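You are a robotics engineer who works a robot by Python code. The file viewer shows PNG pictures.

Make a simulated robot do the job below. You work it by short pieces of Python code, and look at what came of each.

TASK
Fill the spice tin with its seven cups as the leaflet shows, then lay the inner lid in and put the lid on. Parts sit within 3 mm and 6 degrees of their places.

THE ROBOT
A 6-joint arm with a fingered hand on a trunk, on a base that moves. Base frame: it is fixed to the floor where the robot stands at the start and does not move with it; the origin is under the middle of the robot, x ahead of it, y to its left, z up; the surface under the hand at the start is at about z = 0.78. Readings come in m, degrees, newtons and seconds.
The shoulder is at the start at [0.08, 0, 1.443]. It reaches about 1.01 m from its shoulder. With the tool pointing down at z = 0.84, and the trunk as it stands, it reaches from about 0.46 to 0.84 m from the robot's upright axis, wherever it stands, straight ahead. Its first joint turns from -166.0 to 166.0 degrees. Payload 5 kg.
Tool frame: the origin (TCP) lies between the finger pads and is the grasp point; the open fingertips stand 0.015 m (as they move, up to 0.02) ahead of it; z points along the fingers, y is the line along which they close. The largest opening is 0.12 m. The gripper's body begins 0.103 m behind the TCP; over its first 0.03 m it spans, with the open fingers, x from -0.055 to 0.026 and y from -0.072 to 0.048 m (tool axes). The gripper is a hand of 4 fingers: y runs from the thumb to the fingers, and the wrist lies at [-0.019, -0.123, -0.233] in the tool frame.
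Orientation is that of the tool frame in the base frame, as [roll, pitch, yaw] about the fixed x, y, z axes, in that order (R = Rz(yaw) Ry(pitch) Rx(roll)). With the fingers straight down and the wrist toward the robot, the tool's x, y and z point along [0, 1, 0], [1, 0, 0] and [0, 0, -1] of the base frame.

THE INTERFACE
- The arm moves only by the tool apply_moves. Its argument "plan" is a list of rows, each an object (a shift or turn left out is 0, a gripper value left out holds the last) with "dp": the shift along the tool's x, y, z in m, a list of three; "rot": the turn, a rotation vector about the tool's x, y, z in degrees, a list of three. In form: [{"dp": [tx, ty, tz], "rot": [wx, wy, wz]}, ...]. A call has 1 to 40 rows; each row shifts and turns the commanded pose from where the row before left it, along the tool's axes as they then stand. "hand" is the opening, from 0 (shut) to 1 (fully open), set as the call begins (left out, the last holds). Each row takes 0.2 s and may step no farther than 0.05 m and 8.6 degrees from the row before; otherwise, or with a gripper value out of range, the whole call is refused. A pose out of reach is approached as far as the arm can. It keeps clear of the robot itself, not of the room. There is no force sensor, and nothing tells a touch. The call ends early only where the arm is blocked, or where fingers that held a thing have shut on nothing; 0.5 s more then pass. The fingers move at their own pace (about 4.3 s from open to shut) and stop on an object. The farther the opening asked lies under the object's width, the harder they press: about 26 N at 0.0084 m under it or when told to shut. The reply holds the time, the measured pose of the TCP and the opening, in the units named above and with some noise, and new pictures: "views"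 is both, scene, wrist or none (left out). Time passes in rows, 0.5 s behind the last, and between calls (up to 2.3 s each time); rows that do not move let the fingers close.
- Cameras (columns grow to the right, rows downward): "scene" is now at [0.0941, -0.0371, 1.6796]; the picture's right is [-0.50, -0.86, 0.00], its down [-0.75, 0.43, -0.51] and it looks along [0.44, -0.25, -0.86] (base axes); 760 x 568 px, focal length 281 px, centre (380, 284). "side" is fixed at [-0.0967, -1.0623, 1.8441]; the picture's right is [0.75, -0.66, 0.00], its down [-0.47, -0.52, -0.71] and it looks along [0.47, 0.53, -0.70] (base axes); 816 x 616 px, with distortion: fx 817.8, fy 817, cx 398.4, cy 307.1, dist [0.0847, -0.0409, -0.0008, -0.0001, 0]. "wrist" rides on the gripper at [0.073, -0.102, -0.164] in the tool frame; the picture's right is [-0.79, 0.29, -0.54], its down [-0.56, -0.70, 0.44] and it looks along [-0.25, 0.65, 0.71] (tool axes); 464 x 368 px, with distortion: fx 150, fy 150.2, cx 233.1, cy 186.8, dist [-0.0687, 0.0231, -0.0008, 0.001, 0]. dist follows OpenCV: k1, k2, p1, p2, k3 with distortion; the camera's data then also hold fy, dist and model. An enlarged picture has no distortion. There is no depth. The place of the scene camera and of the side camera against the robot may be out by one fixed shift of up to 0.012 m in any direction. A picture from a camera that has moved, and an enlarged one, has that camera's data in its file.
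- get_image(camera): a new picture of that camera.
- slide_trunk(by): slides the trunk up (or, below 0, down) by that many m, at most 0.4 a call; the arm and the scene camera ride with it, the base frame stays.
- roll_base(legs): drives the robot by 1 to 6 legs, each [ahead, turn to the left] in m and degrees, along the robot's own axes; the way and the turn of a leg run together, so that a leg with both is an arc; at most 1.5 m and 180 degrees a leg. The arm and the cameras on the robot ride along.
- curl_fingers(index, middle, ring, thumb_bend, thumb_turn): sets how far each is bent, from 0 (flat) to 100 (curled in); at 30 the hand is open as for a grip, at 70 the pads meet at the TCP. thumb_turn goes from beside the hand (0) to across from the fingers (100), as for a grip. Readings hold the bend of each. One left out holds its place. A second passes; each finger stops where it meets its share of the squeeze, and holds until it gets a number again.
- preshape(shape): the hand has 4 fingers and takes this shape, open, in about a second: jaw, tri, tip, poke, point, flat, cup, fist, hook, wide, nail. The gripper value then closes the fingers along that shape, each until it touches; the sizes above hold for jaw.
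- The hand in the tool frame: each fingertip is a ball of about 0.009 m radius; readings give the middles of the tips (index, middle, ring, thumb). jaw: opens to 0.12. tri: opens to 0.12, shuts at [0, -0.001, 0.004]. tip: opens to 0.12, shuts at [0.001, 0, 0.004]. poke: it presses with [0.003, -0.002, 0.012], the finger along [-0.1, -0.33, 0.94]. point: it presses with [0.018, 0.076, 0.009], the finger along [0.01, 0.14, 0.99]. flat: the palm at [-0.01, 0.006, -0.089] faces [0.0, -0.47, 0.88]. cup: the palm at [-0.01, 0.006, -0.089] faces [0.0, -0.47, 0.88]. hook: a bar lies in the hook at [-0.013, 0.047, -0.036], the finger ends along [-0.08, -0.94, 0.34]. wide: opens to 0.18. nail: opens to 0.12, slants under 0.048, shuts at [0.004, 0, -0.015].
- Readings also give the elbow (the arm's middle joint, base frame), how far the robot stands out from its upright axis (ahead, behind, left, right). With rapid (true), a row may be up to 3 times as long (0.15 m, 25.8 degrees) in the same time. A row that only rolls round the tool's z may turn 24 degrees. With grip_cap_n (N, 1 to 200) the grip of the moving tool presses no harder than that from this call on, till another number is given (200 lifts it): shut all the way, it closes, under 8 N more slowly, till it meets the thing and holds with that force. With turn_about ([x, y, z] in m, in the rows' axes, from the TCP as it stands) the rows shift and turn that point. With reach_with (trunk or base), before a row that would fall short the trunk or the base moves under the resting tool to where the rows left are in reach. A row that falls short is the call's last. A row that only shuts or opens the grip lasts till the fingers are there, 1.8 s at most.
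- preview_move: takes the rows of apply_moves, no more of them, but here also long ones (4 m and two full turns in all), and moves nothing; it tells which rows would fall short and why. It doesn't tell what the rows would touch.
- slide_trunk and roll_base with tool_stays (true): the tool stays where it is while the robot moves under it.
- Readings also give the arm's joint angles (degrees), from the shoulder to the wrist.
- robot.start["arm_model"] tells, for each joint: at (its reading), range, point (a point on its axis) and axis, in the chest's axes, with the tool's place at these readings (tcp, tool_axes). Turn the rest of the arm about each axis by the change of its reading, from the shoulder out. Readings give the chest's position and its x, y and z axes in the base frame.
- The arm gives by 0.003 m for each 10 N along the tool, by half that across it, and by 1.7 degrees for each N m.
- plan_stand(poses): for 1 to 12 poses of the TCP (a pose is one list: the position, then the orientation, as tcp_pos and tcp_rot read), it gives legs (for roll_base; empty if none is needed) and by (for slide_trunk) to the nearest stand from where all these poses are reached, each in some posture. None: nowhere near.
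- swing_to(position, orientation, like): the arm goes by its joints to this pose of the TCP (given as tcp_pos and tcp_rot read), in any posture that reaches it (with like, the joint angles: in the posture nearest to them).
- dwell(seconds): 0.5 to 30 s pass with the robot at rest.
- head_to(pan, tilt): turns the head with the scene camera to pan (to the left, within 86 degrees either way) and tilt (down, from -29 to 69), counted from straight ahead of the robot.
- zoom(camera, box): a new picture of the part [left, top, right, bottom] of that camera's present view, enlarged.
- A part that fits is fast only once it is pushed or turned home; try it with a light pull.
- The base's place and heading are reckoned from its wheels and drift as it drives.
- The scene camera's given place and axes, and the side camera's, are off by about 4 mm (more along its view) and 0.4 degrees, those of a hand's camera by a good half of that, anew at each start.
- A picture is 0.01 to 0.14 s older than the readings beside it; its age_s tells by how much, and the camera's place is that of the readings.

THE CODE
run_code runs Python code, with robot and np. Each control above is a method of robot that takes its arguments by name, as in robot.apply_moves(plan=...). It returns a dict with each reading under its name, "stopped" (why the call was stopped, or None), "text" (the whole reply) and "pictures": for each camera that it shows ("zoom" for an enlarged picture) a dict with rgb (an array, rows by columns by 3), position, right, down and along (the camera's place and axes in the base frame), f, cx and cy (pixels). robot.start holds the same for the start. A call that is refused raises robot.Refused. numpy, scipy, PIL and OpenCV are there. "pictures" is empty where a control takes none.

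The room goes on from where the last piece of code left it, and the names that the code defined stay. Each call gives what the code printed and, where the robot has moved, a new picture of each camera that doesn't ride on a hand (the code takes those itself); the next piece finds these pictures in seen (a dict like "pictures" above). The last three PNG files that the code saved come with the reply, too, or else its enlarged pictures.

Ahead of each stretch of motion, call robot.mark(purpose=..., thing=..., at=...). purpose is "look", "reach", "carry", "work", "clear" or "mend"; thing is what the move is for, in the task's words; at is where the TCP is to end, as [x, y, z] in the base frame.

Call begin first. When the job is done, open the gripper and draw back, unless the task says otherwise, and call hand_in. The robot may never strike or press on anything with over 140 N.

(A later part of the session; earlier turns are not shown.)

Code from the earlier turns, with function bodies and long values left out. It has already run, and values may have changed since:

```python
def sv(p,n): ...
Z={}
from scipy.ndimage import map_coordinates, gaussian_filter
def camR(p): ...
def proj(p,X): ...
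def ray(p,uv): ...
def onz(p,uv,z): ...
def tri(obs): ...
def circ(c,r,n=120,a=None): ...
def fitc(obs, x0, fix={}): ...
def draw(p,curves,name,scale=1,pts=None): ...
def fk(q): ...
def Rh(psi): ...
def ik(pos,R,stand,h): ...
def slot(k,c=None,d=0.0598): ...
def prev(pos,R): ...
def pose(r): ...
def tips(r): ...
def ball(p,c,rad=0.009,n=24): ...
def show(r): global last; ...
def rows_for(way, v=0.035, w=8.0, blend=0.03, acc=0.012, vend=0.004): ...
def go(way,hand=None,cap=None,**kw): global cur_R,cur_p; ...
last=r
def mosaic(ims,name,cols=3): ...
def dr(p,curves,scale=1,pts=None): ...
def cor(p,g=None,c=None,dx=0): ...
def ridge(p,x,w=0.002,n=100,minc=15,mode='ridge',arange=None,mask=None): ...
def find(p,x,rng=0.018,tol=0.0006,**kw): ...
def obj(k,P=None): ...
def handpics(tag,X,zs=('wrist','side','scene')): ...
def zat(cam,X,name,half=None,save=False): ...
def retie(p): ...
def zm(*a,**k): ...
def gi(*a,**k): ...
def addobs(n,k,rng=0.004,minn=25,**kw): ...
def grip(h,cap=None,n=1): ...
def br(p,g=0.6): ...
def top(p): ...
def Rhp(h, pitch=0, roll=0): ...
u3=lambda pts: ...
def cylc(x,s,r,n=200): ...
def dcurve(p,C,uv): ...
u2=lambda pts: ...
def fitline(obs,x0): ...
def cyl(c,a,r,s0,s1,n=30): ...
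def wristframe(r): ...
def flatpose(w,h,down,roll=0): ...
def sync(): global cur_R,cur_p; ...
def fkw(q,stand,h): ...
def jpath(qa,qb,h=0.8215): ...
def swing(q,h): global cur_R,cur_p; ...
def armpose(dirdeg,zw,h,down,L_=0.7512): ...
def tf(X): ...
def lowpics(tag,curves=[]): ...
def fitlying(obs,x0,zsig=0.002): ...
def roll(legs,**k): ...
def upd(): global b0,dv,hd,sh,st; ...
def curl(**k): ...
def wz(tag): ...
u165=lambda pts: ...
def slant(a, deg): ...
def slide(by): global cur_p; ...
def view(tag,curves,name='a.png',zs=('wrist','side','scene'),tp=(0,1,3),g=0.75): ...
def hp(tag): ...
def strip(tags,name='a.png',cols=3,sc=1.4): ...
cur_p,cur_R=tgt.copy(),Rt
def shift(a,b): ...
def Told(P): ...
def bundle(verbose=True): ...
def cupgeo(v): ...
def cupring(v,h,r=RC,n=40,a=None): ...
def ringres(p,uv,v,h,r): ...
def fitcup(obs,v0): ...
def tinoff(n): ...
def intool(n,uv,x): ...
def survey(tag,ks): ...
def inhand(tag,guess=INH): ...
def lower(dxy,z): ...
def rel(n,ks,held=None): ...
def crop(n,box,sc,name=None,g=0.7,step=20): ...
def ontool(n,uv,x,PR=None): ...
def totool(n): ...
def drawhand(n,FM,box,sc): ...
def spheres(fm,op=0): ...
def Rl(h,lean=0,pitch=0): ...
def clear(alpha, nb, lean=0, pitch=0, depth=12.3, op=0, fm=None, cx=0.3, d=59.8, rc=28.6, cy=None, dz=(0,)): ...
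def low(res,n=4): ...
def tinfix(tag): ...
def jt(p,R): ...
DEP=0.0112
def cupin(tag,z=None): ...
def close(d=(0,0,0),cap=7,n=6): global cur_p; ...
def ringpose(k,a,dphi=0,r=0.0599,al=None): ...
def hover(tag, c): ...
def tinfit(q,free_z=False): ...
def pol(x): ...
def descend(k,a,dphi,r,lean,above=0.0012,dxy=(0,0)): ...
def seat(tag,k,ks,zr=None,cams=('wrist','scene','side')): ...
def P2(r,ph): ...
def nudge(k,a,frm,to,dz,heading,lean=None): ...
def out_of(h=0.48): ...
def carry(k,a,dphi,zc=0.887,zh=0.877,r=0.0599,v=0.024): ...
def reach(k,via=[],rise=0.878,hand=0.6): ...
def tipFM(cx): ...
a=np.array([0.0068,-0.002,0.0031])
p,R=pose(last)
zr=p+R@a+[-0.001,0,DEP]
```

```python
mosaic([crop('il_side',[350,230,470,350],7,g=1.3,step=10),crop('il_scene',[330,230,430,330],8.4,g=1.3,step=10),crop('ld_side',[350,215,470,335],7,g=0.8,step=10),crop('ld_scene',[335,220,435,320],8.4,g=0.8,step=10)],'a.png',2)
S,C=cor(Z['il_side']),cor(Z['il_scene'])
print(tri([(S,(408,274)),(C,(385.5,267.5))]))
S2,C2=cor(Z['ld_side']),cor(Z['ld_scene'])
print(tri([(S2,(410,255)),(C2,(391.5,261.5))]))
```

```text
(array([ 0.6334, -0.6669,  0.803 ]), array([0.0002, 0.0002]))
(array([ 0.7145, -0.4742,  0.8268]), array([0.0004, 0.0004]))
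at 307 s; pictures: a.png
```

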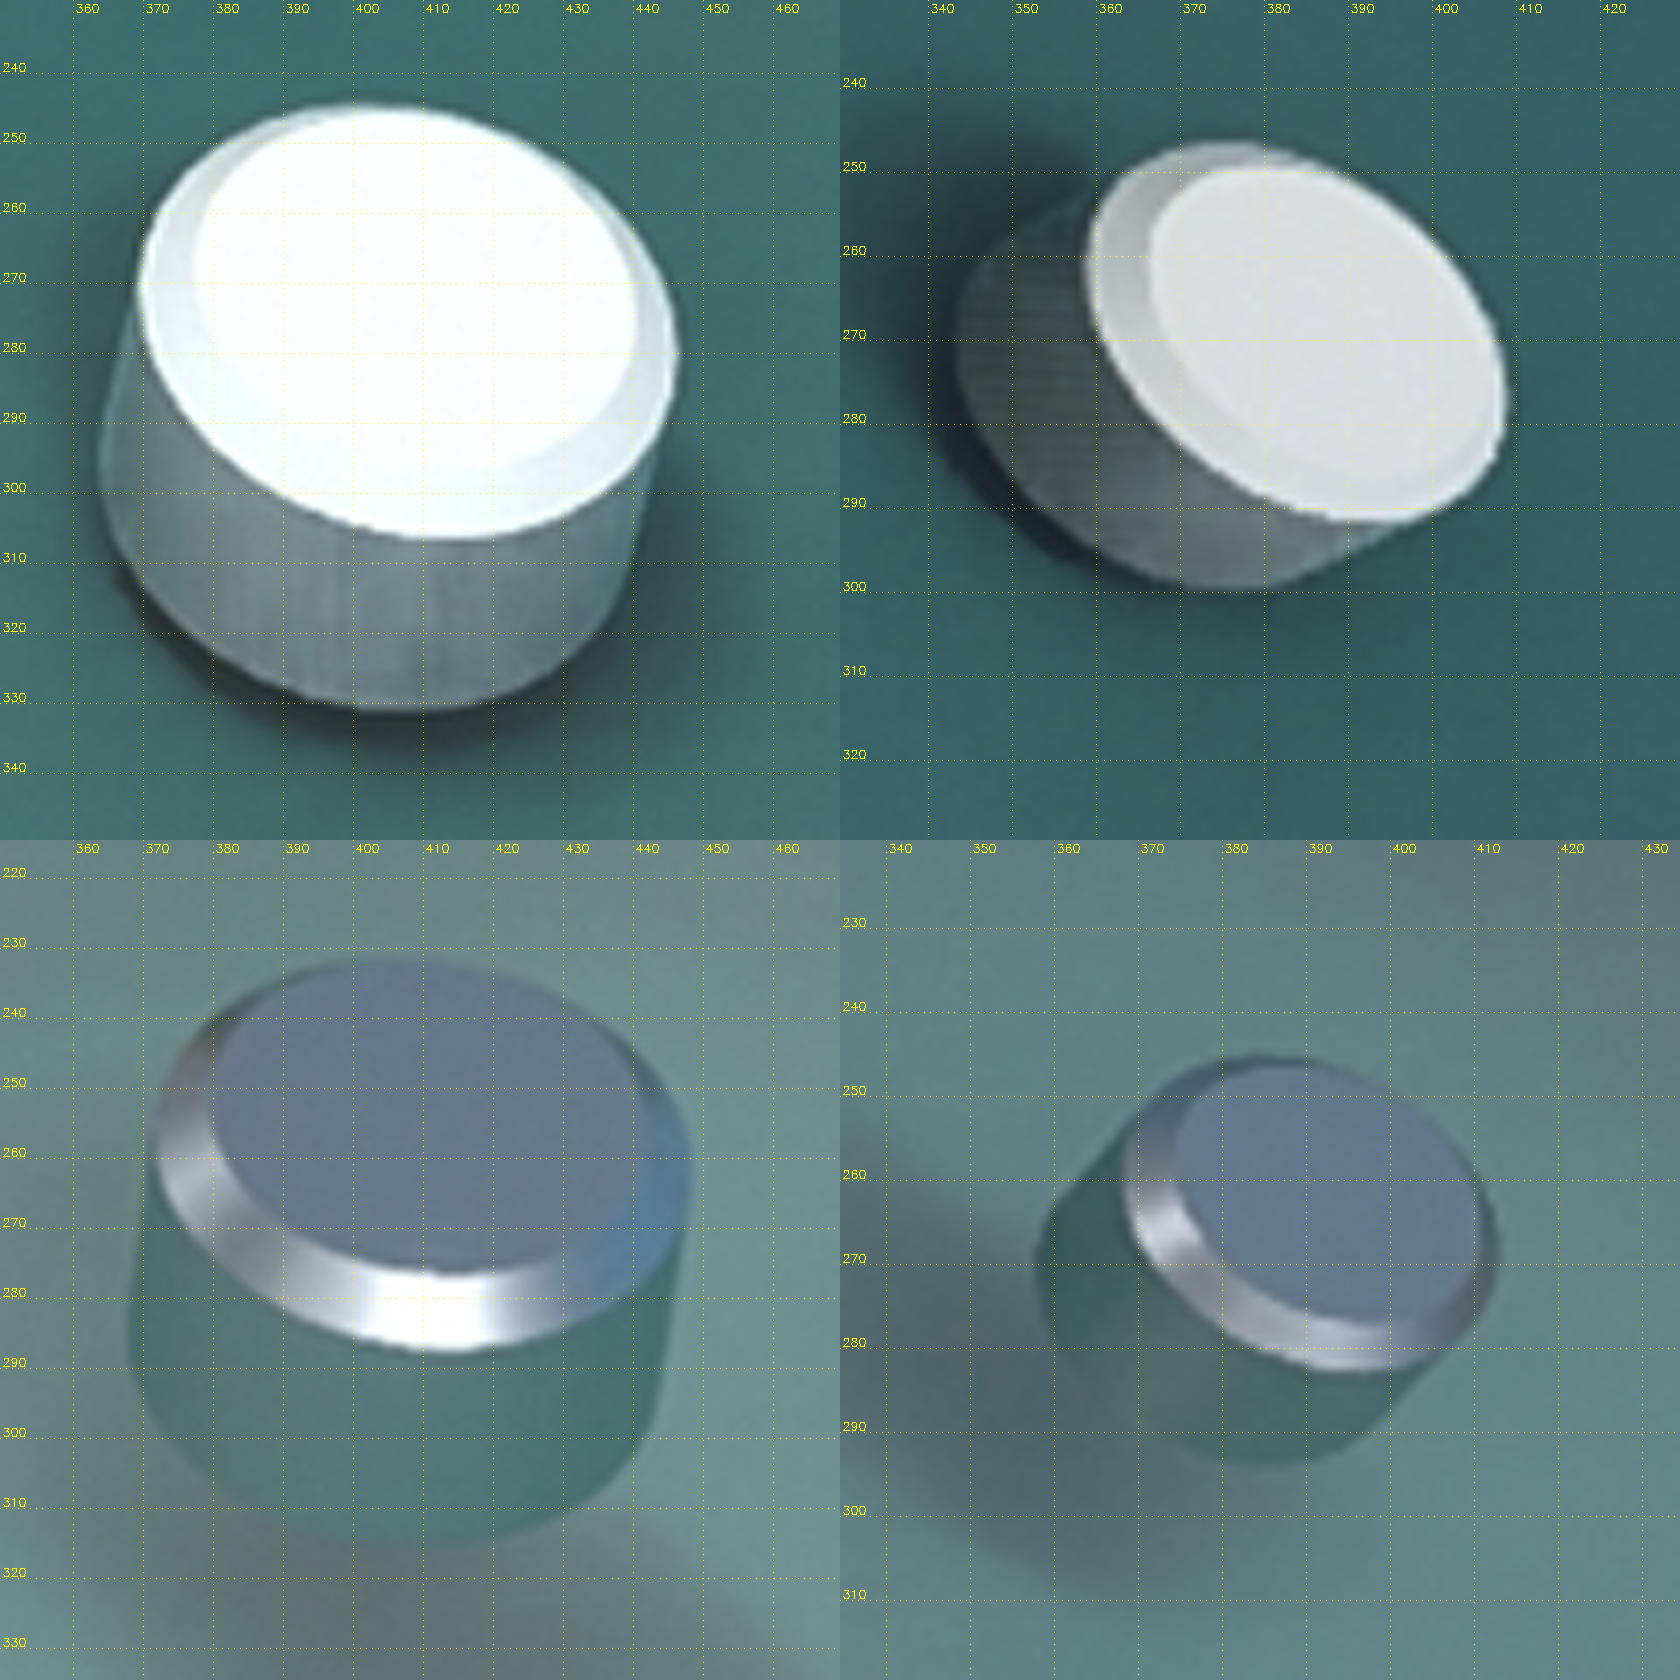

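```python
A=np.array
def rep(n,obs,x0,fix={}):
    x,e=fitc(obs,x0,fix); print(n,(x*1000).round(2),round(e,2)); return x
sh=rep('inner knob shoulder',[(S,A([(369.2,271),(375,288),(390,301),(413,306.7),(435,301),(446.3,281),(372,258)])),(C,A([(358.8,261),(363,274),(376,287),(392,291.4),(405,286.5),(409,276),(375,246.5),(363,250.5)]))],[.633,-.667,.802,.011])
tp=rep('inner knob top',[(S,A([(377.3,267),(382,254),(440.3,275),(432,291),(400,246),(420,249)])),(C,A([(366.3,260),(370,251.5),(379,249),(370.5,273),(408,275)]))],sh,{0:sh[0],1:sh[1]})
ft=rep('inner knob foot',[(S,A([(363.7,296),(370,313.5),(385,326),(406,331.3),(425,327),(436,317)])),(C,A([(343.3,271),(348,283),(360,295),(376,299.7)]))],sh,{0:sh[0],1:sh[1],3:sh[3]})
ob=[]
for q in (S,C):
    g_=dict(q); rgb=q['rgb'].astype(float); g_['rgb']=np.repeat(gaussian_filter(rgb[:,:,0]-0.5*rgb[:,:,1]-0.5*rgb[:,:,2],1.0)[:,:,None]*4,3,2)
    uv=ridge(g_,np.r_[ft[:3],0.0885],w=0.004,n=160,minc=5,mode='edge'); ob.append((q,uv))
    rep('disc '+q['cam']+' n%d'%len(uv),[(q,uv)],np.r_[ft[:3],0.0885],{2:ft[2]-0.001})
dc=rep('disc',ob,np.r_[ft[:3],0.0885])
sh2=rep('lid knob shoulder',[(S2,A([(371.7,257),(377,271),(392,283),(413,287.7),(435,282),(448.3,262)])),(C2,A([(368,260),(372,270),(383,279.5),(396,282.8),(408,278.5),(413,268),(385,245)]))],[.714,-.474,.826,.011])
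tp2=rep('lid knob top',[(S2,A([(379.3,252),(385,265),(400,274.3),(414,276.5),(432,271.5),(441.5,257),(405,231.5)])),(C2,A([(374.3,257),(379,268.5),(388,275),(397,277),(407,273),(410.5,265),(388,246.2)]))],sh2,{0:sh2[0],1:sh2[1]})
ft2=rep('lid knob foot',[(S2,A([(367.7,286),(374,301),(390,312.5),(410,315.7),(430,310.5),(441,299)])),(C2,A([(357.3,271),(362,282),(372,291),(386,294),(397,290)]))],sh2,{0:sh2[0],1:sh2[1],3:sh2[3]})
ob2=[(q,ridge(q,np.r_[ft2[:3],0.079],w=0.003,n=160,minc=8,mode='edge')) for q in(S2,C2)]
wn=rep('lid window',ob2,np.r_[ft2[:3],0.079])
ims=[dr(q,[circ(dc,dc[3],60)],1.15,uv) for q,uv in ob]+[dr(q,[circ(wn,wn[3],60),circ(np.r_[wn[:2],0.789],0.0965,90)],1.15,uv) for q,uv in ob2]
mosaic(ims,'a.png',2)
```

```text
inner knob shoulder [ 633.27 -666.77  801.99   11.03] 0.39
inner knob top [ 633.27 -666.77  804.36    9.18] 0.31
inner knob foot [ 633.27 -666.77  790.22   11.03] 0.44
disc side n159 [ 633.42 -666.89  789.22   89.59] 0.55
disc scene n136 [ 632.31 -666.04  789.22   89.59] 0.9
disc [ 633.49 -666.62  788.36   89.64] 0.8
lid knob shoulder [ 714.3  -474.39  825.06   10.9 ] 0.41
lid knob top [ 714.3  -474.39  827.59    8.87] 0.42
lid knob foot [ 714.3  -474.39  813.29   10.9 ] 0.44
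lid window [ 713.99 -474.28  812.4    78.5 ] 0.76
at 307 s; pictures: a.png
```

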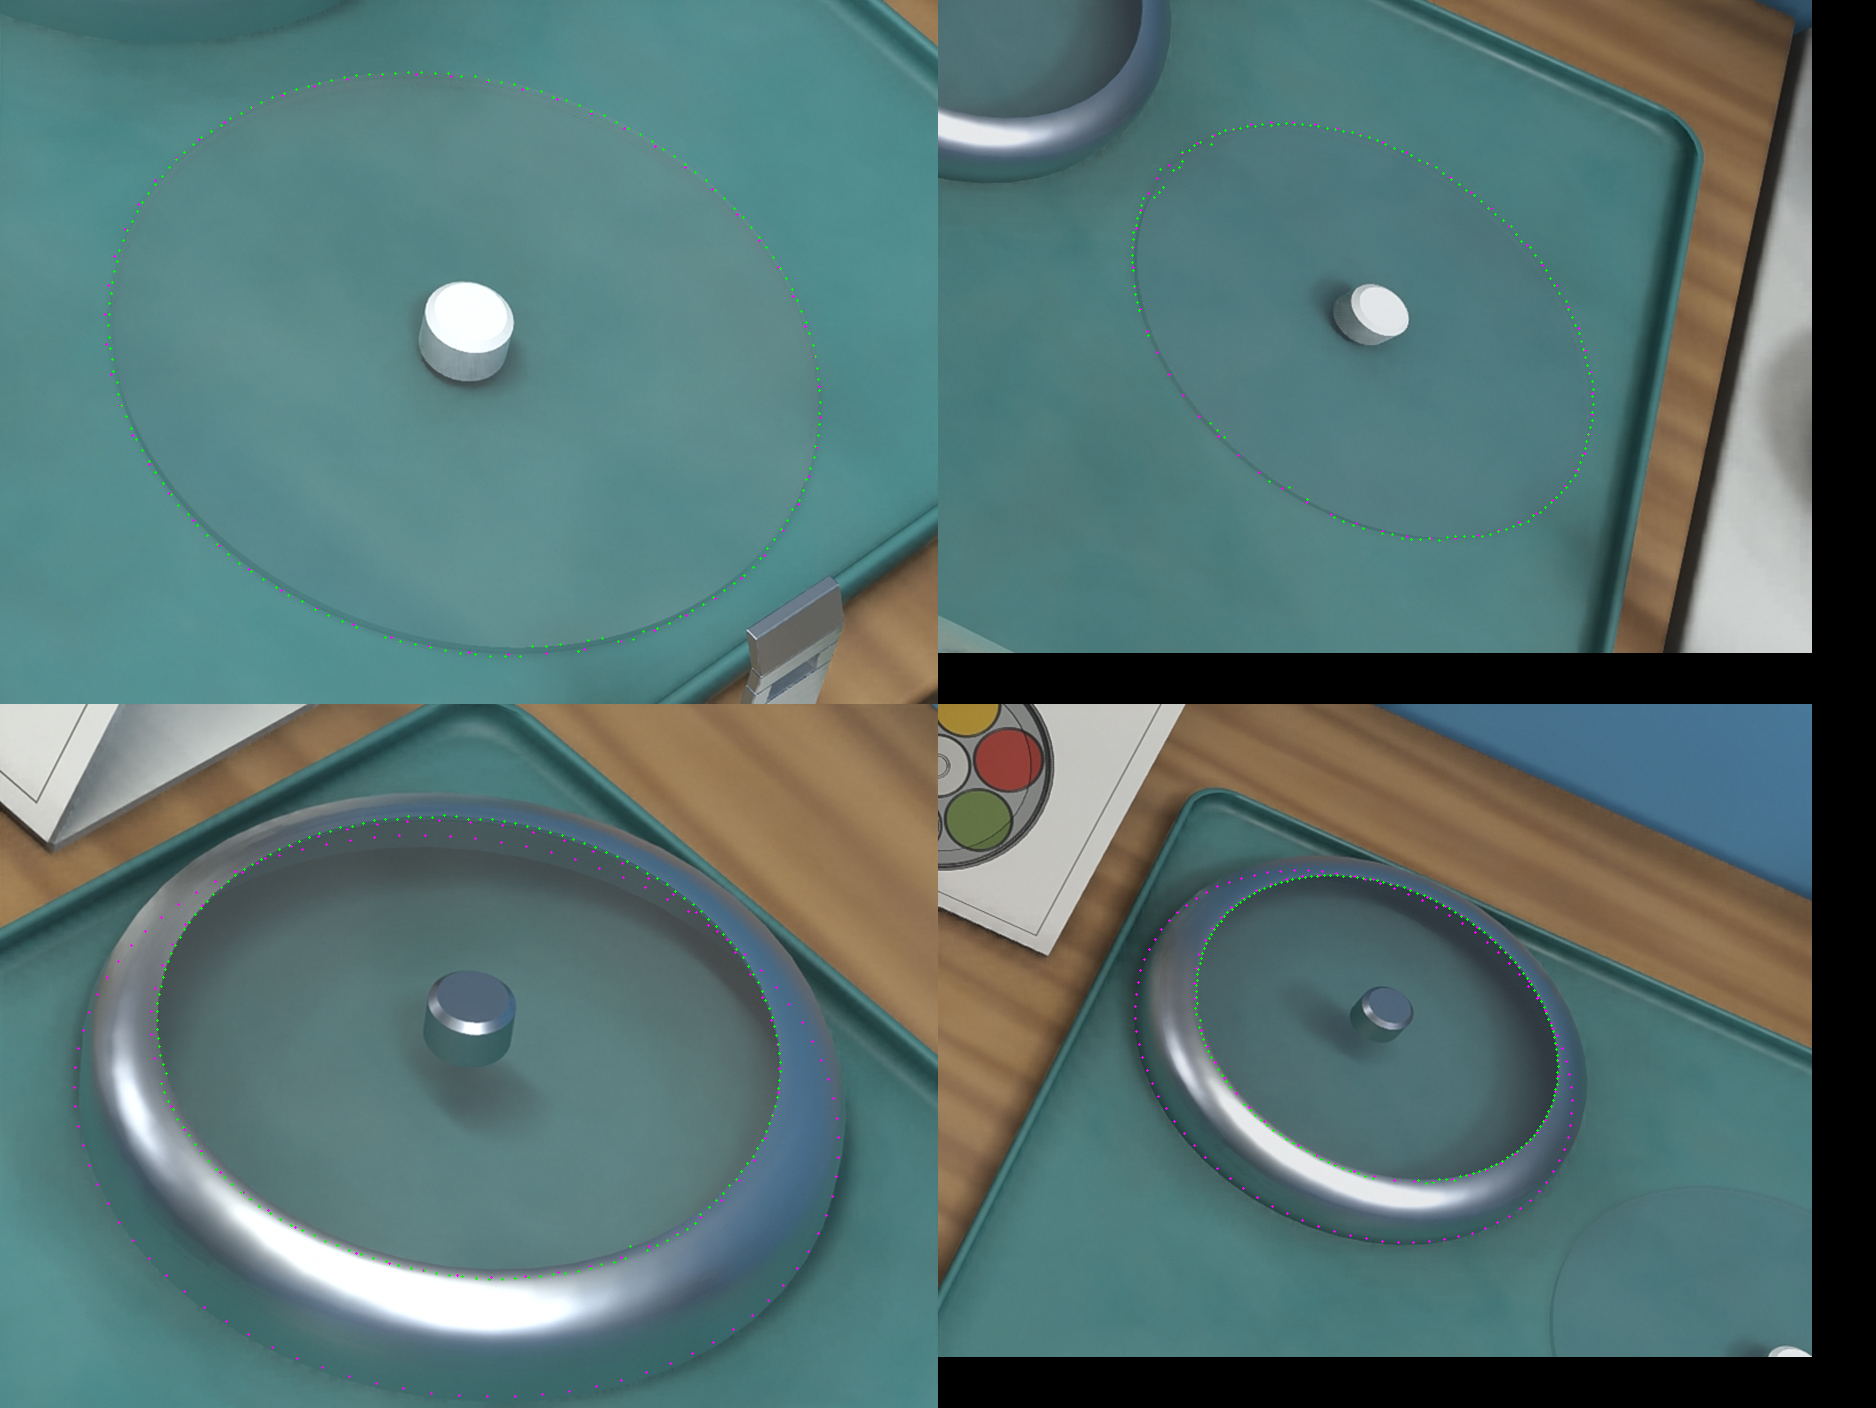

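```python
IL=np.array([0.6333-0.0015,-0.6668-0.0003,0.7902]); LD=np.array([0.7143-0.001,-0.4744-0.0004,0.8133])
R=Rl(-20); KX=np.array([0.0003,0.0003,0.0141]); g=IL-R@KX
robot.mark(purpose='reach',thing='inner lid',at=g.tolist())
show(robot.preshape(shape='tri'))
go([(np.r_[cur_p[:2]+[0,-0.02],0.882],Rl(83,3)),(np.array([0.585,-0.36,0.882]),Rl(30,1)),(np.r_[g[:2],0.862],R),(g+[0,0,0.003],R)],hand=0.36,blend=[0.01,0.12,0.03],v=0.04,acc=0.009,vend=0.002)
out=survey('s17',['white','green','black','orange','brown','red','yellow'])
hp('i0'); zat('wrist',circ(IL,0.095),'i0w'); zat('side',circ(IL,0.05),'i0s'); zat('scene',circ(IL,0.05),'i0c')
mosaic([crop('i0',[0,0,464,368],2),crop('i0w',[0,0,464,368],2),crop('i0s',[250,150,560,400],3),crop('i0c',[230,160,540,400],3)],'a.png',2)
```

```text
{'stopped': None, 't': 308.4, 'tcp_pos': [0.599, 0.0, 0.8708], 'tcp_rot': [-179.7, -3.4, 176.3], 'grip_width': 0.1116, 'bend': [31.0, 34.0, 95.0, 33.0, 98.0], 'fingertips': [[0.0108, 0.067, 0.0042], [-0.0119, 0.0633, 0.006], [-0.0323, -0.0082, -0.0665], [0.0001, -0.0693, 0.0021]], 'joint angles': [-36.5, 27.3, 0.0, 88.7, 35.6, -100.9, -55.1]}
  cmd [ 0.5995 -0.0005  0.8715] err mm [-0.5404  0.4609 -0.7112]
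24 rows
{'stopped': None, 't': 313.8, 'tcp_pos': [0.6346, -0.667, 0.8078], 'tcp_rot': [179.6, 0.1, 69.8], 'grip_width': 0.0441, 'bend': [56.0, 56.0, 95.0, 55.0, 100.0], 'fingertips': [[0.0112, 0.0302, 0.0052], [-0.0113, 0.0312, 0.0056], [-0.0327, -0.0086, -0.0662], [-0.0001, -0.0306, 0.0028]], 'joint angles': [22.7, 23.4, 0.0, 84.1, 13.0, -72.4, -20.9]}
  cmd [ 0.6314 -0.6673  0.8073] err mm [3.1845 0.2793 0.5   ]
tin seen off [-0.03 -0.01] 132
tin seen off [-1.57  0.58] 158
white off slot [ 0.  -0.5 -0. ] r,phi 0.5 -85.7 rms 0.21 [([0.0, -0.5], 62), ([0.0, -0.5], 71)]
green off slot [-0.1 -1.1  0. ] r,phi 60.8 -123.0 rms 0.17 [([-0.1, -1.1], 79), ([-0.0, -1.1], 94)]
black off slot [-0.  -0.5 -0.1] r,phi 59.8 177.5 rms 0.12 [([-0.1, -0.6], 90), ([-0.1, -0.5], 95)]
orange off slot [-0.1  0.6 -0.1] r,phi 60.4 117.3 rms 0.19 [([-0.2, 0.5], 100), ([-0.2, 0.5], 100)]
brown off slot [-0.  -0.5  0.2] r,phi 59.3 57.8 rms 0.15 [([0.0, -0.3], 99), ([0.1, -0.5], 91)]
red off slot [-1.   0.4  0. ] r,phi 59.0 -64.2 rms 0.13 [([-1.0, 0.4], 91), ([-1.0, 0.3], 100)]
yellow off slot [0.8 0.7 0.2] r,phi 60.5 -2.4 rms 0.15 [([0.9, 0.9], 100), ([0.9, 0.7], 91)]
at 314 s; pictures: scene, side, a.png
```

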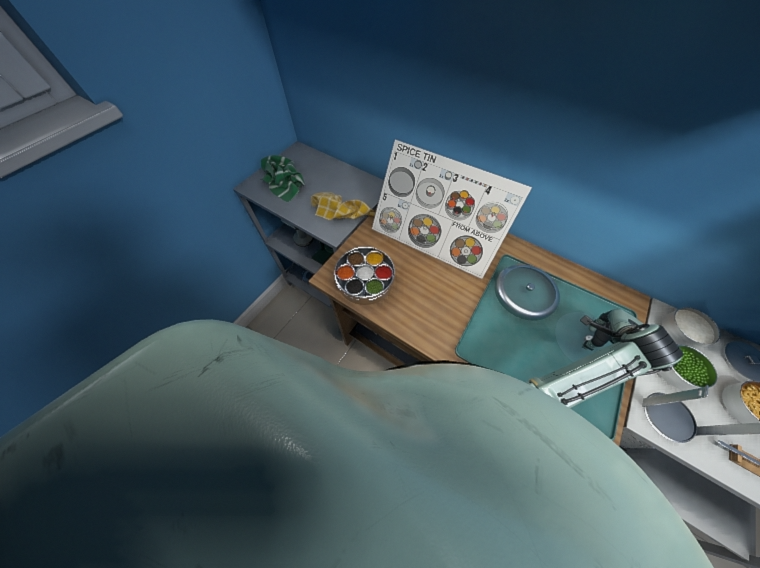

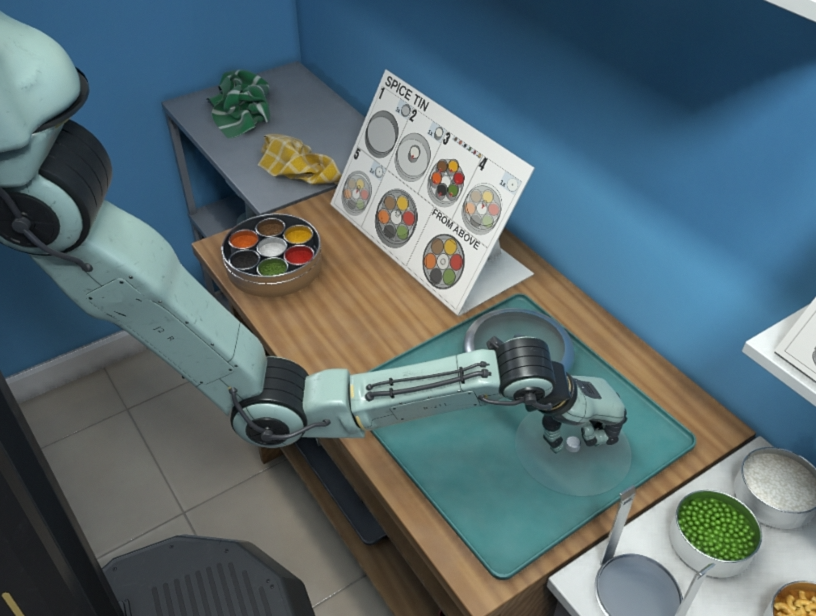

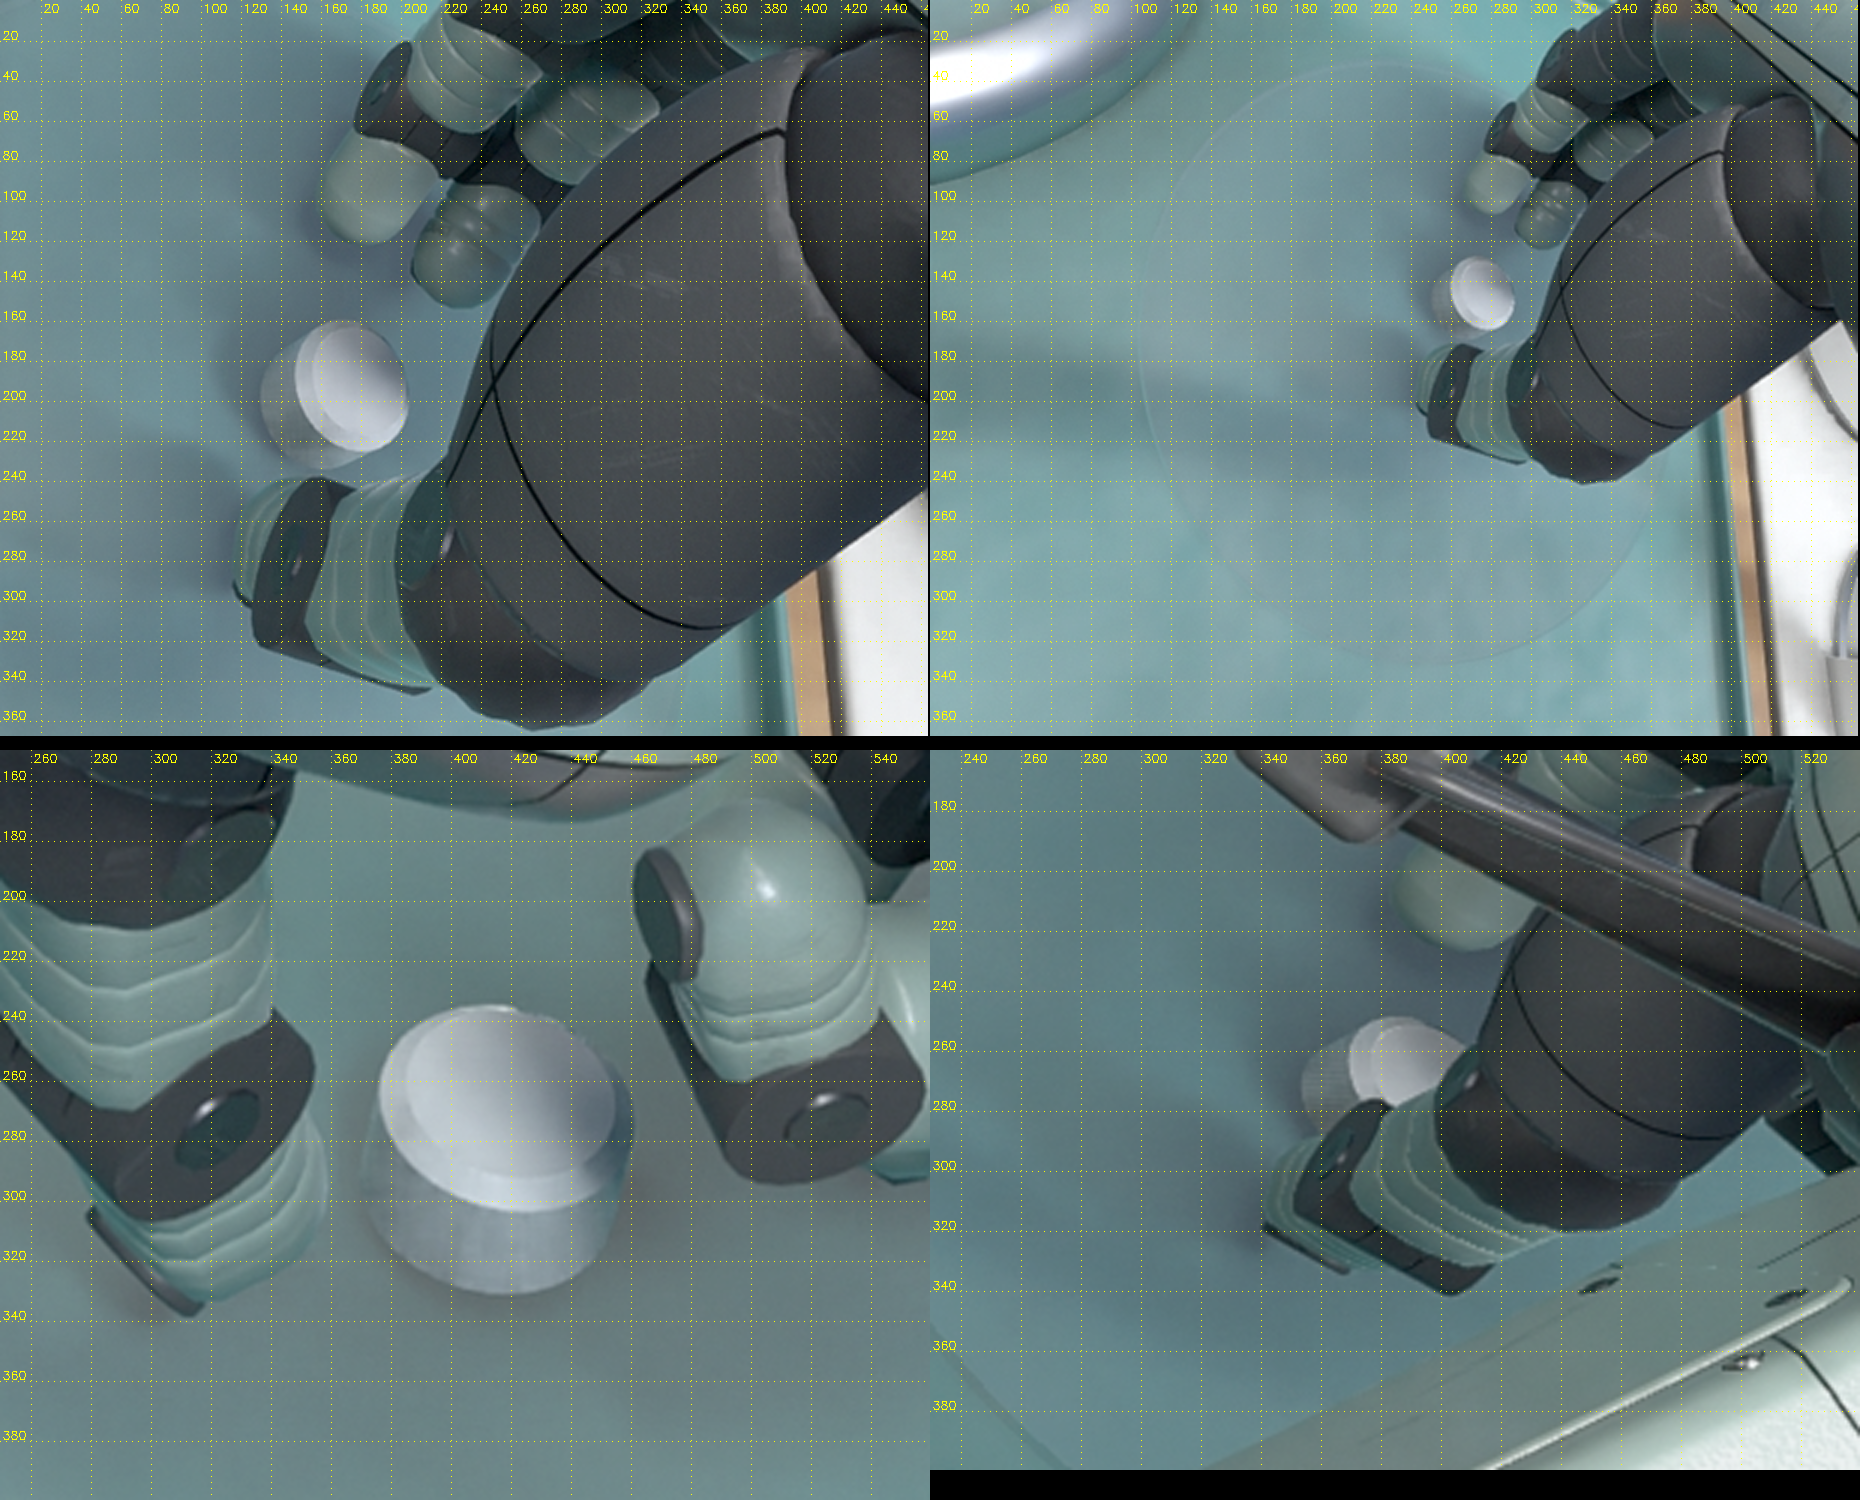

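```python
def edgefit(q,x0,fix,w=0.0012,n=80,minc=6,its=2,**kw):
    x=np.array(x0,float)
    for i in range(its):
        uv=ridge(q,x,w=w,n=n,minc=minc,mode='edge',**kw); x,e=fitc([(q,uv)],x,fix)
    return x,uv,e
q=cor(Z['i0']); p,R=pose(Z['i0']['r'])
us=A([(146.5,187),(150,170),(160,161.5),(170,159.7),(185,165),(198,180),(203.3,200),(198,218),(182,225),(165,219),(152,204)])
xk,e=fitc([(q,us)],np.r_[IL[:2],0.802,0.011],{3:0.011}); print('manual',xk*1000,R.T@(xk[:3]-p)*1000)
xk,uvk,e=edgefit(q,xk,{3:0.011}); print('shoulder',xk*1000,R.T@(xk[:3]-p)*1000,len(uvk),e)
qw=cor(Z['i0w']); rgb=qw['rgb'].astype(float); g_=dict(qw); g_['rgb']=np.repeat(gaussian_filter(rgb[:,:,0]-0.5*rgb[:,:,1]-0.5*rgb[:,:,2],1.0)[:,:,None]*6,3,2)
xd,uvd,e=edgefit(g_,np.r_[xk[:2],0.789,0.0894],{3:0.0896},w=0.004,n=160,minc=4); print('disc',xd*1000,R.T@(xd[:3]-p)*1000,len(uvd),e)
xs,_=fitc([(q,uvk)],xk,{2:0.802,3:0.011}); print('z fixed',xs*1000,R.T@(xs[:3]-p)*1000)
qs=cor(Z['i0s'],dx=np.r_[xs[:2]-sh[:2],0]); qs['rgb']=br(qs,0.7); qc=cor(Z['i0c'],dx=np.r_[xs[:2]-sh[:2],0]); qc['rgb']=br(qc,0.7)
T=A([[0.0112,0.0306,0.0052],[-0.0113,0.0306,0.005],[0,-0.0316,0.0036]])@R.T+p
ims=[dr(q,[circ(xk,0.011,30)],4,uvk)[500:1100,400:1200],dr(qw,[circ(xd,xd[3],90)],2,uvd)]
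ims+=[dr(u,[circ(xs,0.011,30)]+[ball(u,tt,rr,40) for tt,rr in zip(T,(0.0085,0.0087,0.0095))],3)[450:1150,750:1680] for u in(qs,qc)]
mosaic(ims,'a.png',2)
```

```text
manual [ 632.7397 -667.8536  800.3487   11.    ] [-1.4305 -1.5031  7.4435]
shoulder [ 632.1417 -667.2612  801.7063   11.    ] [-1.0834 -2.2594  6.08  ] 77 0.25982662276318913
disc [ 632.5908 -667.8544  788.6378   89.6   ] [-1.4622 -1.7244 19.1532] 117 0.7782449028944565
z fixed [ 632.0275 -667.0928  802.       11.    ] [-0.9653 -2.4227  5.7849]
at 314 s; pictures: a.png
```

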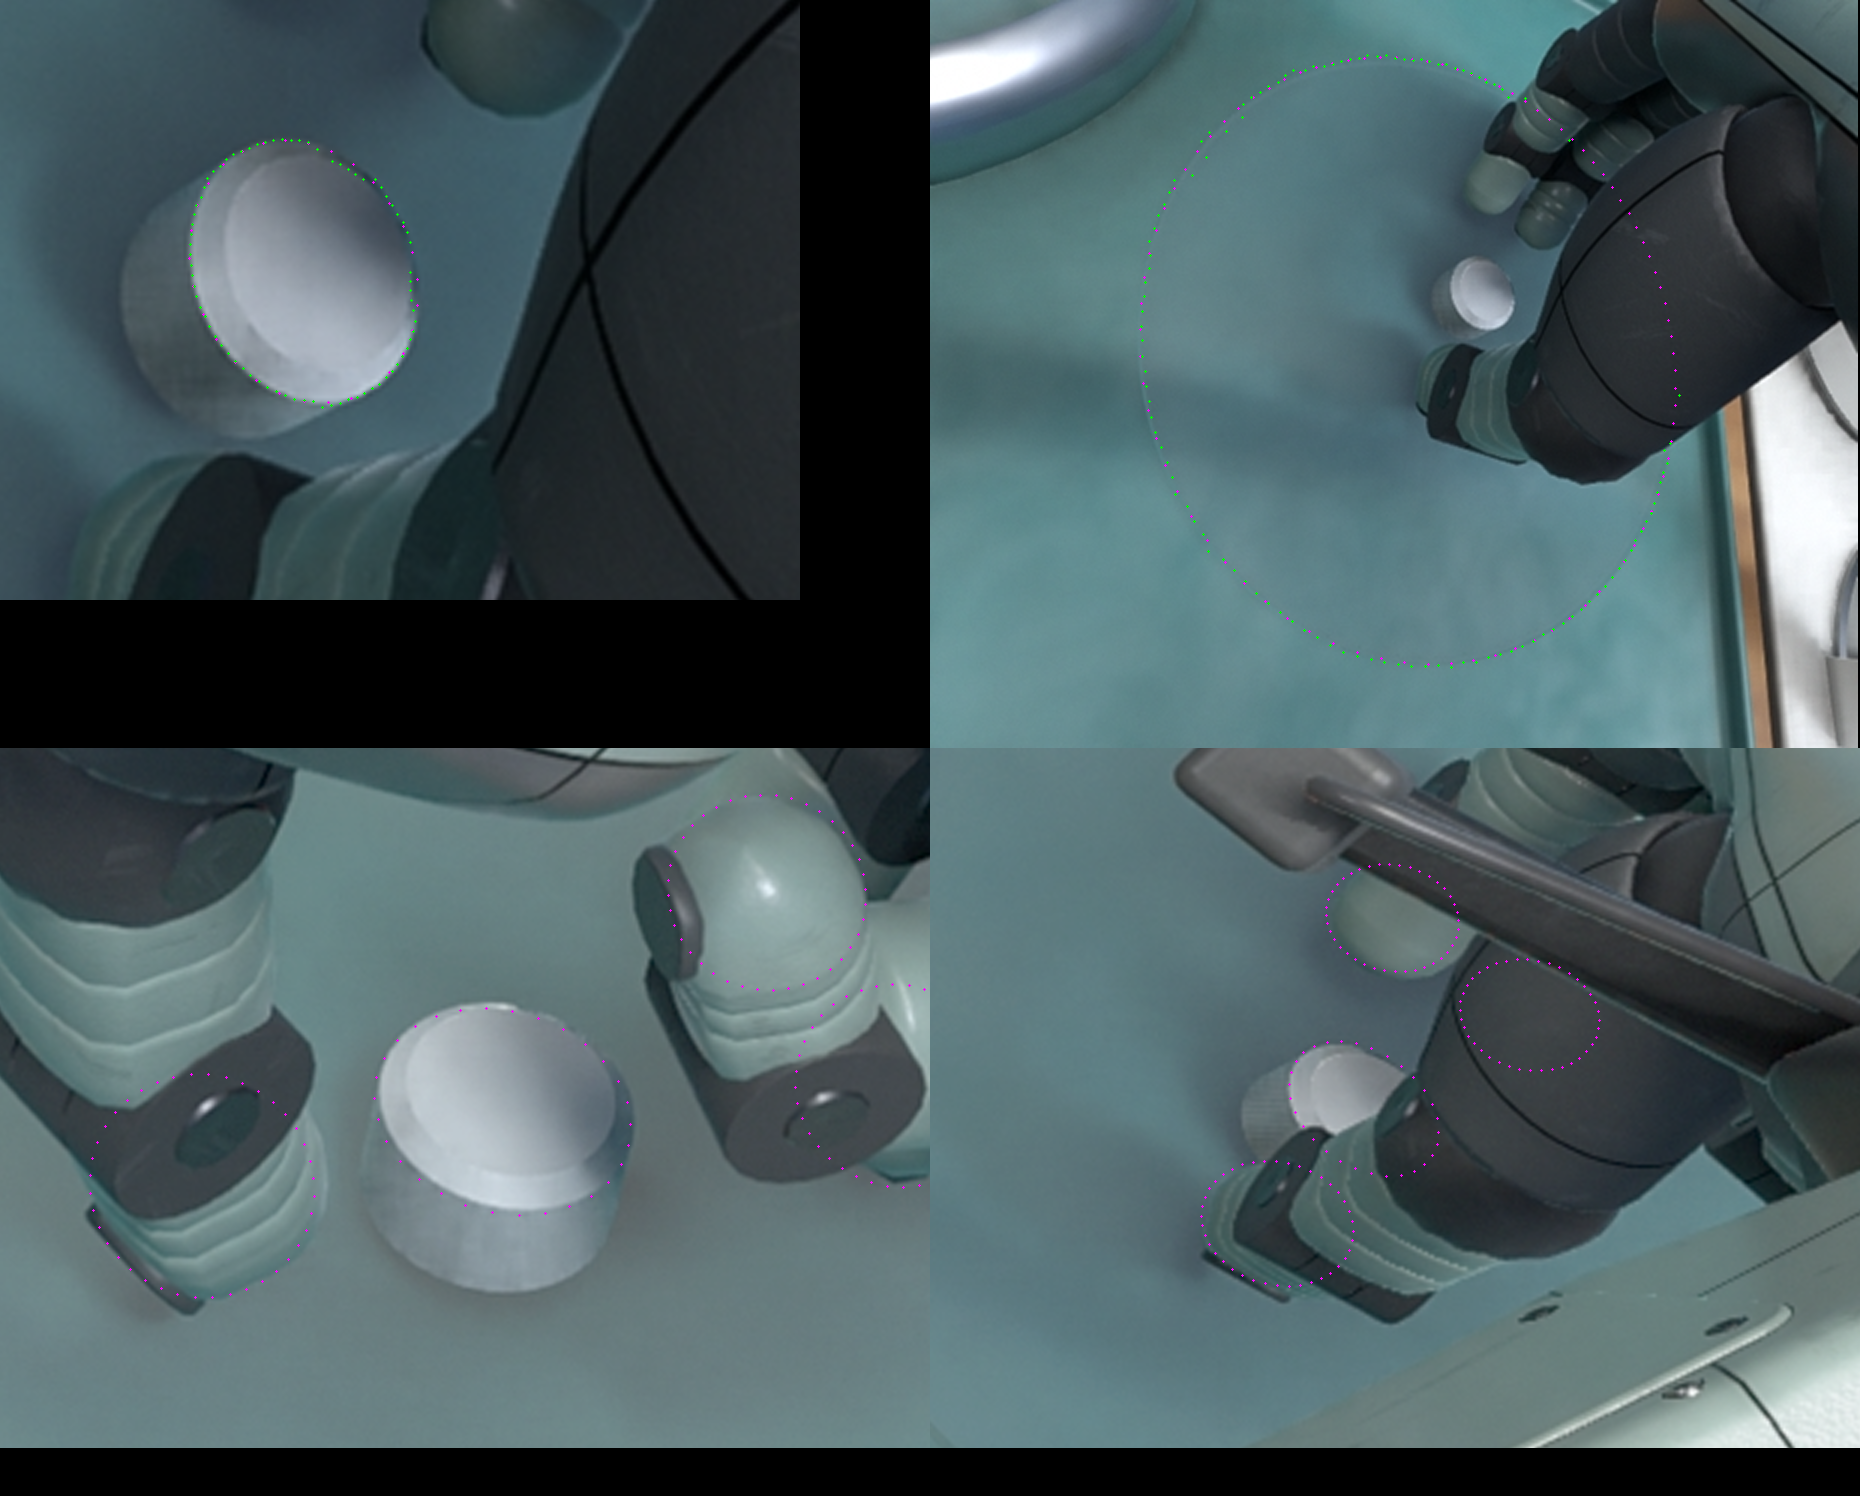

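```python
go([(cur_p+cur_R@np.array([-0.0014,-0.0016,0.0037]),cur_R)],hand=0.25,v=0.002,acc=0.004,vend=0.001)
def knob(tag,z0=0.002,xy=(0,-0.0005),rng=0.003):
    hp(tag); q=totool(tag); best=None
    g=gaussian_filter(q['rgb'].astype(float).mean(2),0.8); gm=np.minimum(np.hypot(*np.gradient(g)),6)
    ds=np.arange(-rng,rng,0.0003); sc=[(map_coordinates(gm,proj(q,circ([xy[0]+i,xy[1]+j,z0],0.011,60)).T[::-1],order=1).mean(),i,j) for i in ds for j in ds]
    _,i,j=max(sc); x,uv,e=edgefit(q,[xy[0]+i,xy[1]+j,z0,0.011],{2:z0,3:0.011},w=0.0009); x2,_=fitc([(q,uv)],x,{3:0.011})
    print(tag,'knob shoulder in tool',(x*1000).round(1),'free z',(x2*1000).round(1),len(uv),round(e,2)); q['rgb']=br(q,0.7)
    return x,dr(q,[circ(x,0.011,20)],3)[150:950,250:1000]
xk,im1=knob('i0b')
mosaic([im1],'a.png',1)
```

```text
3 rows
{'stopped': None, 't': 314.9, 'tcp_pos': [0.6311, -0.6675, 0.8053], 'tcp_rot': [179.6, 0.1, 69.9], 'grip_width': 0.0334, 'bend': [60.0, 60.0, 95.0, 58.0, 100.0], 'fingertips': [[0.0112, 0.0249, 0.0037], [-0.0108, 0.0235, 0.004], [-0.033, -0.0074, -0.0657], [-0.0003, -0.0254, 0.0033]], 'joint angles': [23.0, 23.0, 0.0, 84.3, 13.2, -72.2, -21.2]}
  cmd [ 0.6294 -0.668   0.8036] err mm [1.6669 0.5476 1.7   ]
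i0b knob shoulder in tool [ 1.1  0.   2.  11. ] free z [ 0.7  0.5  2.8 11. ] 69 0.12
at 315 s; pictures: scene, side, a.png
```

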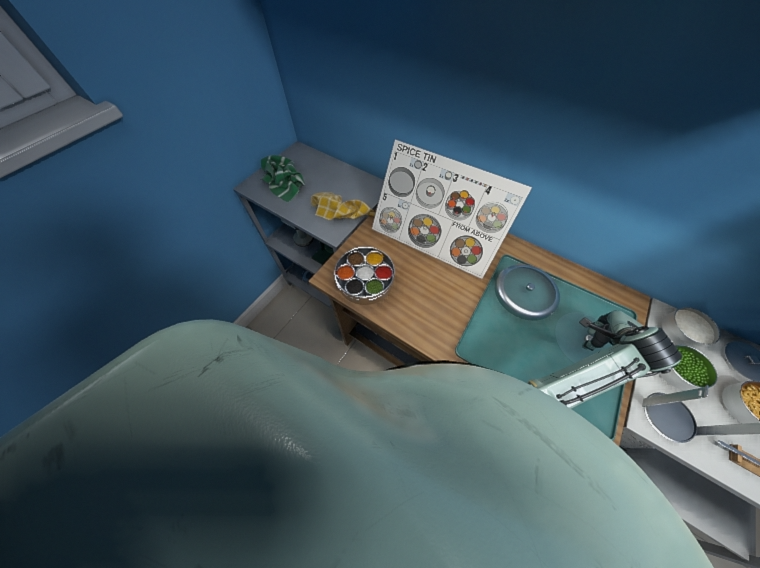

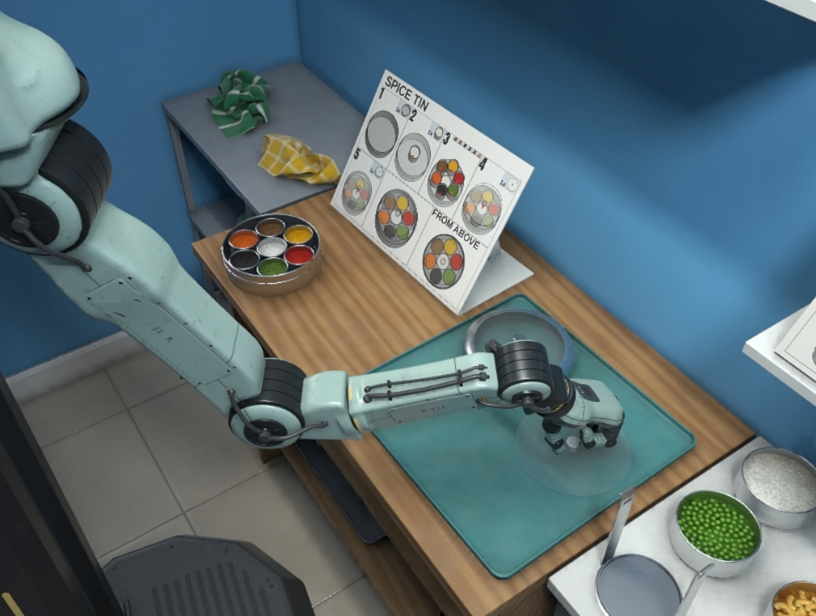

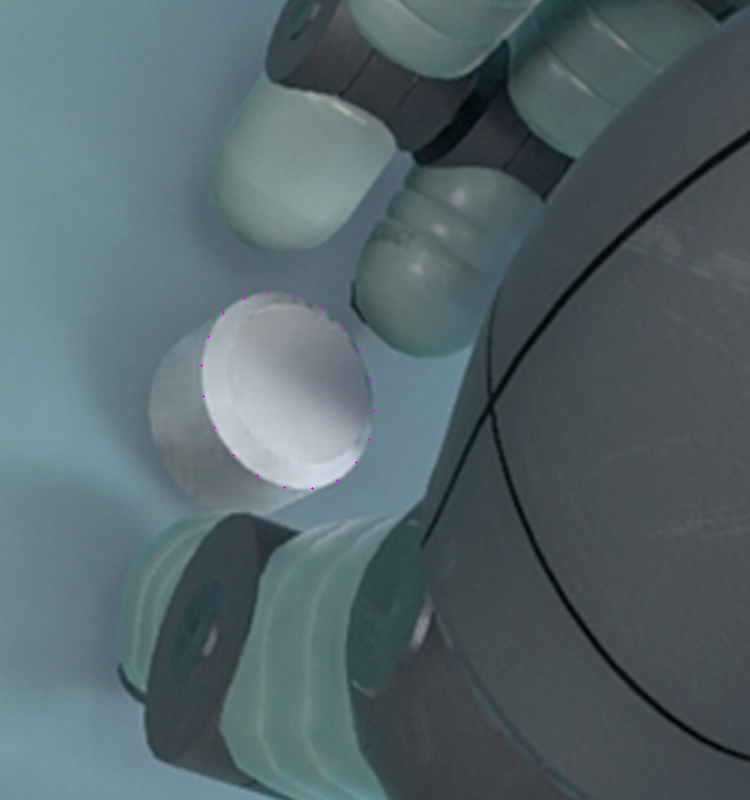

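```python
close((0.3,0.3,0.5),cap=7,n=6)
xk,im1=knob('i1',0.0023)
zat('side',circ(IL,0.05),'i1s')
mosaic([im1,crop('i1s',[250,150,600,400],3)],'a.png',2)
```

```text
{'stopped': None, 't': 317.7, 'tcp_pos': [0.6315, -0.6676, 0.8049], 'tcp_rot': [179.7, 0.0, 70.0], 'grip_width': 0.0142, 'bend': [66.0, 67.0, 100.0, 64.0, 100.0], 'fingertips': [[0.0108, 0.0154, 0.0056], [-0.0122, 0.0131, 0.0039], [-0.0322, -0.0065, -0.0771], [-0.0004, -0.0183, 0.003]], 'joint angles': [23.0, 23.0, 0.0, 84.2, 13.2, -72.1, -21.2]}
  cmd [ 0.6298 -0.6679  0.8031] err mm [1.6823 0.2683 1.8   ]
i1 knob shoulder in tool [ 0.5 -0.7  2.3 11. ] free z [-0.5  0.9  5.  11. ] 35 0.25
at 318 s; pictures: scene, side
```

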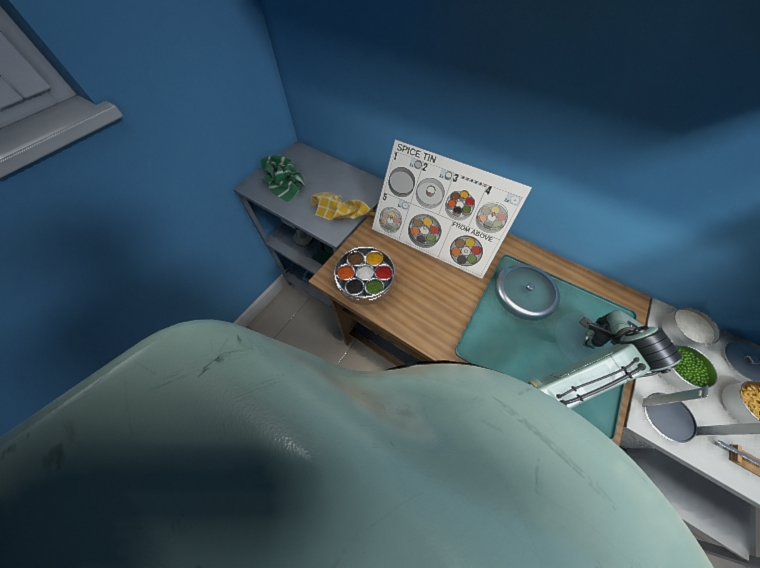

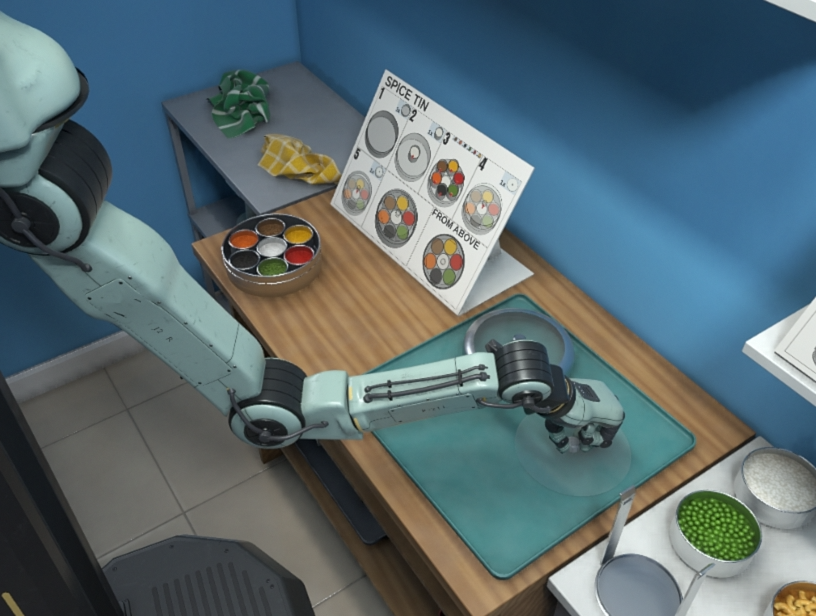

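```python
zat('wrist',circ(IL,0.1),'i1w'); print(Z['i1w'].keys())
mosaic([im1,crop('i1s',[270,150,590,400],3)],'a.png',2)
```

```text
dict_keys(['position', 'right', 'down', 'along', 'f', 'cx', 'cy', 'age_s', 'rgb', 'cam', 'r', 'orig'])
at 318 s; pictures: a.png
```

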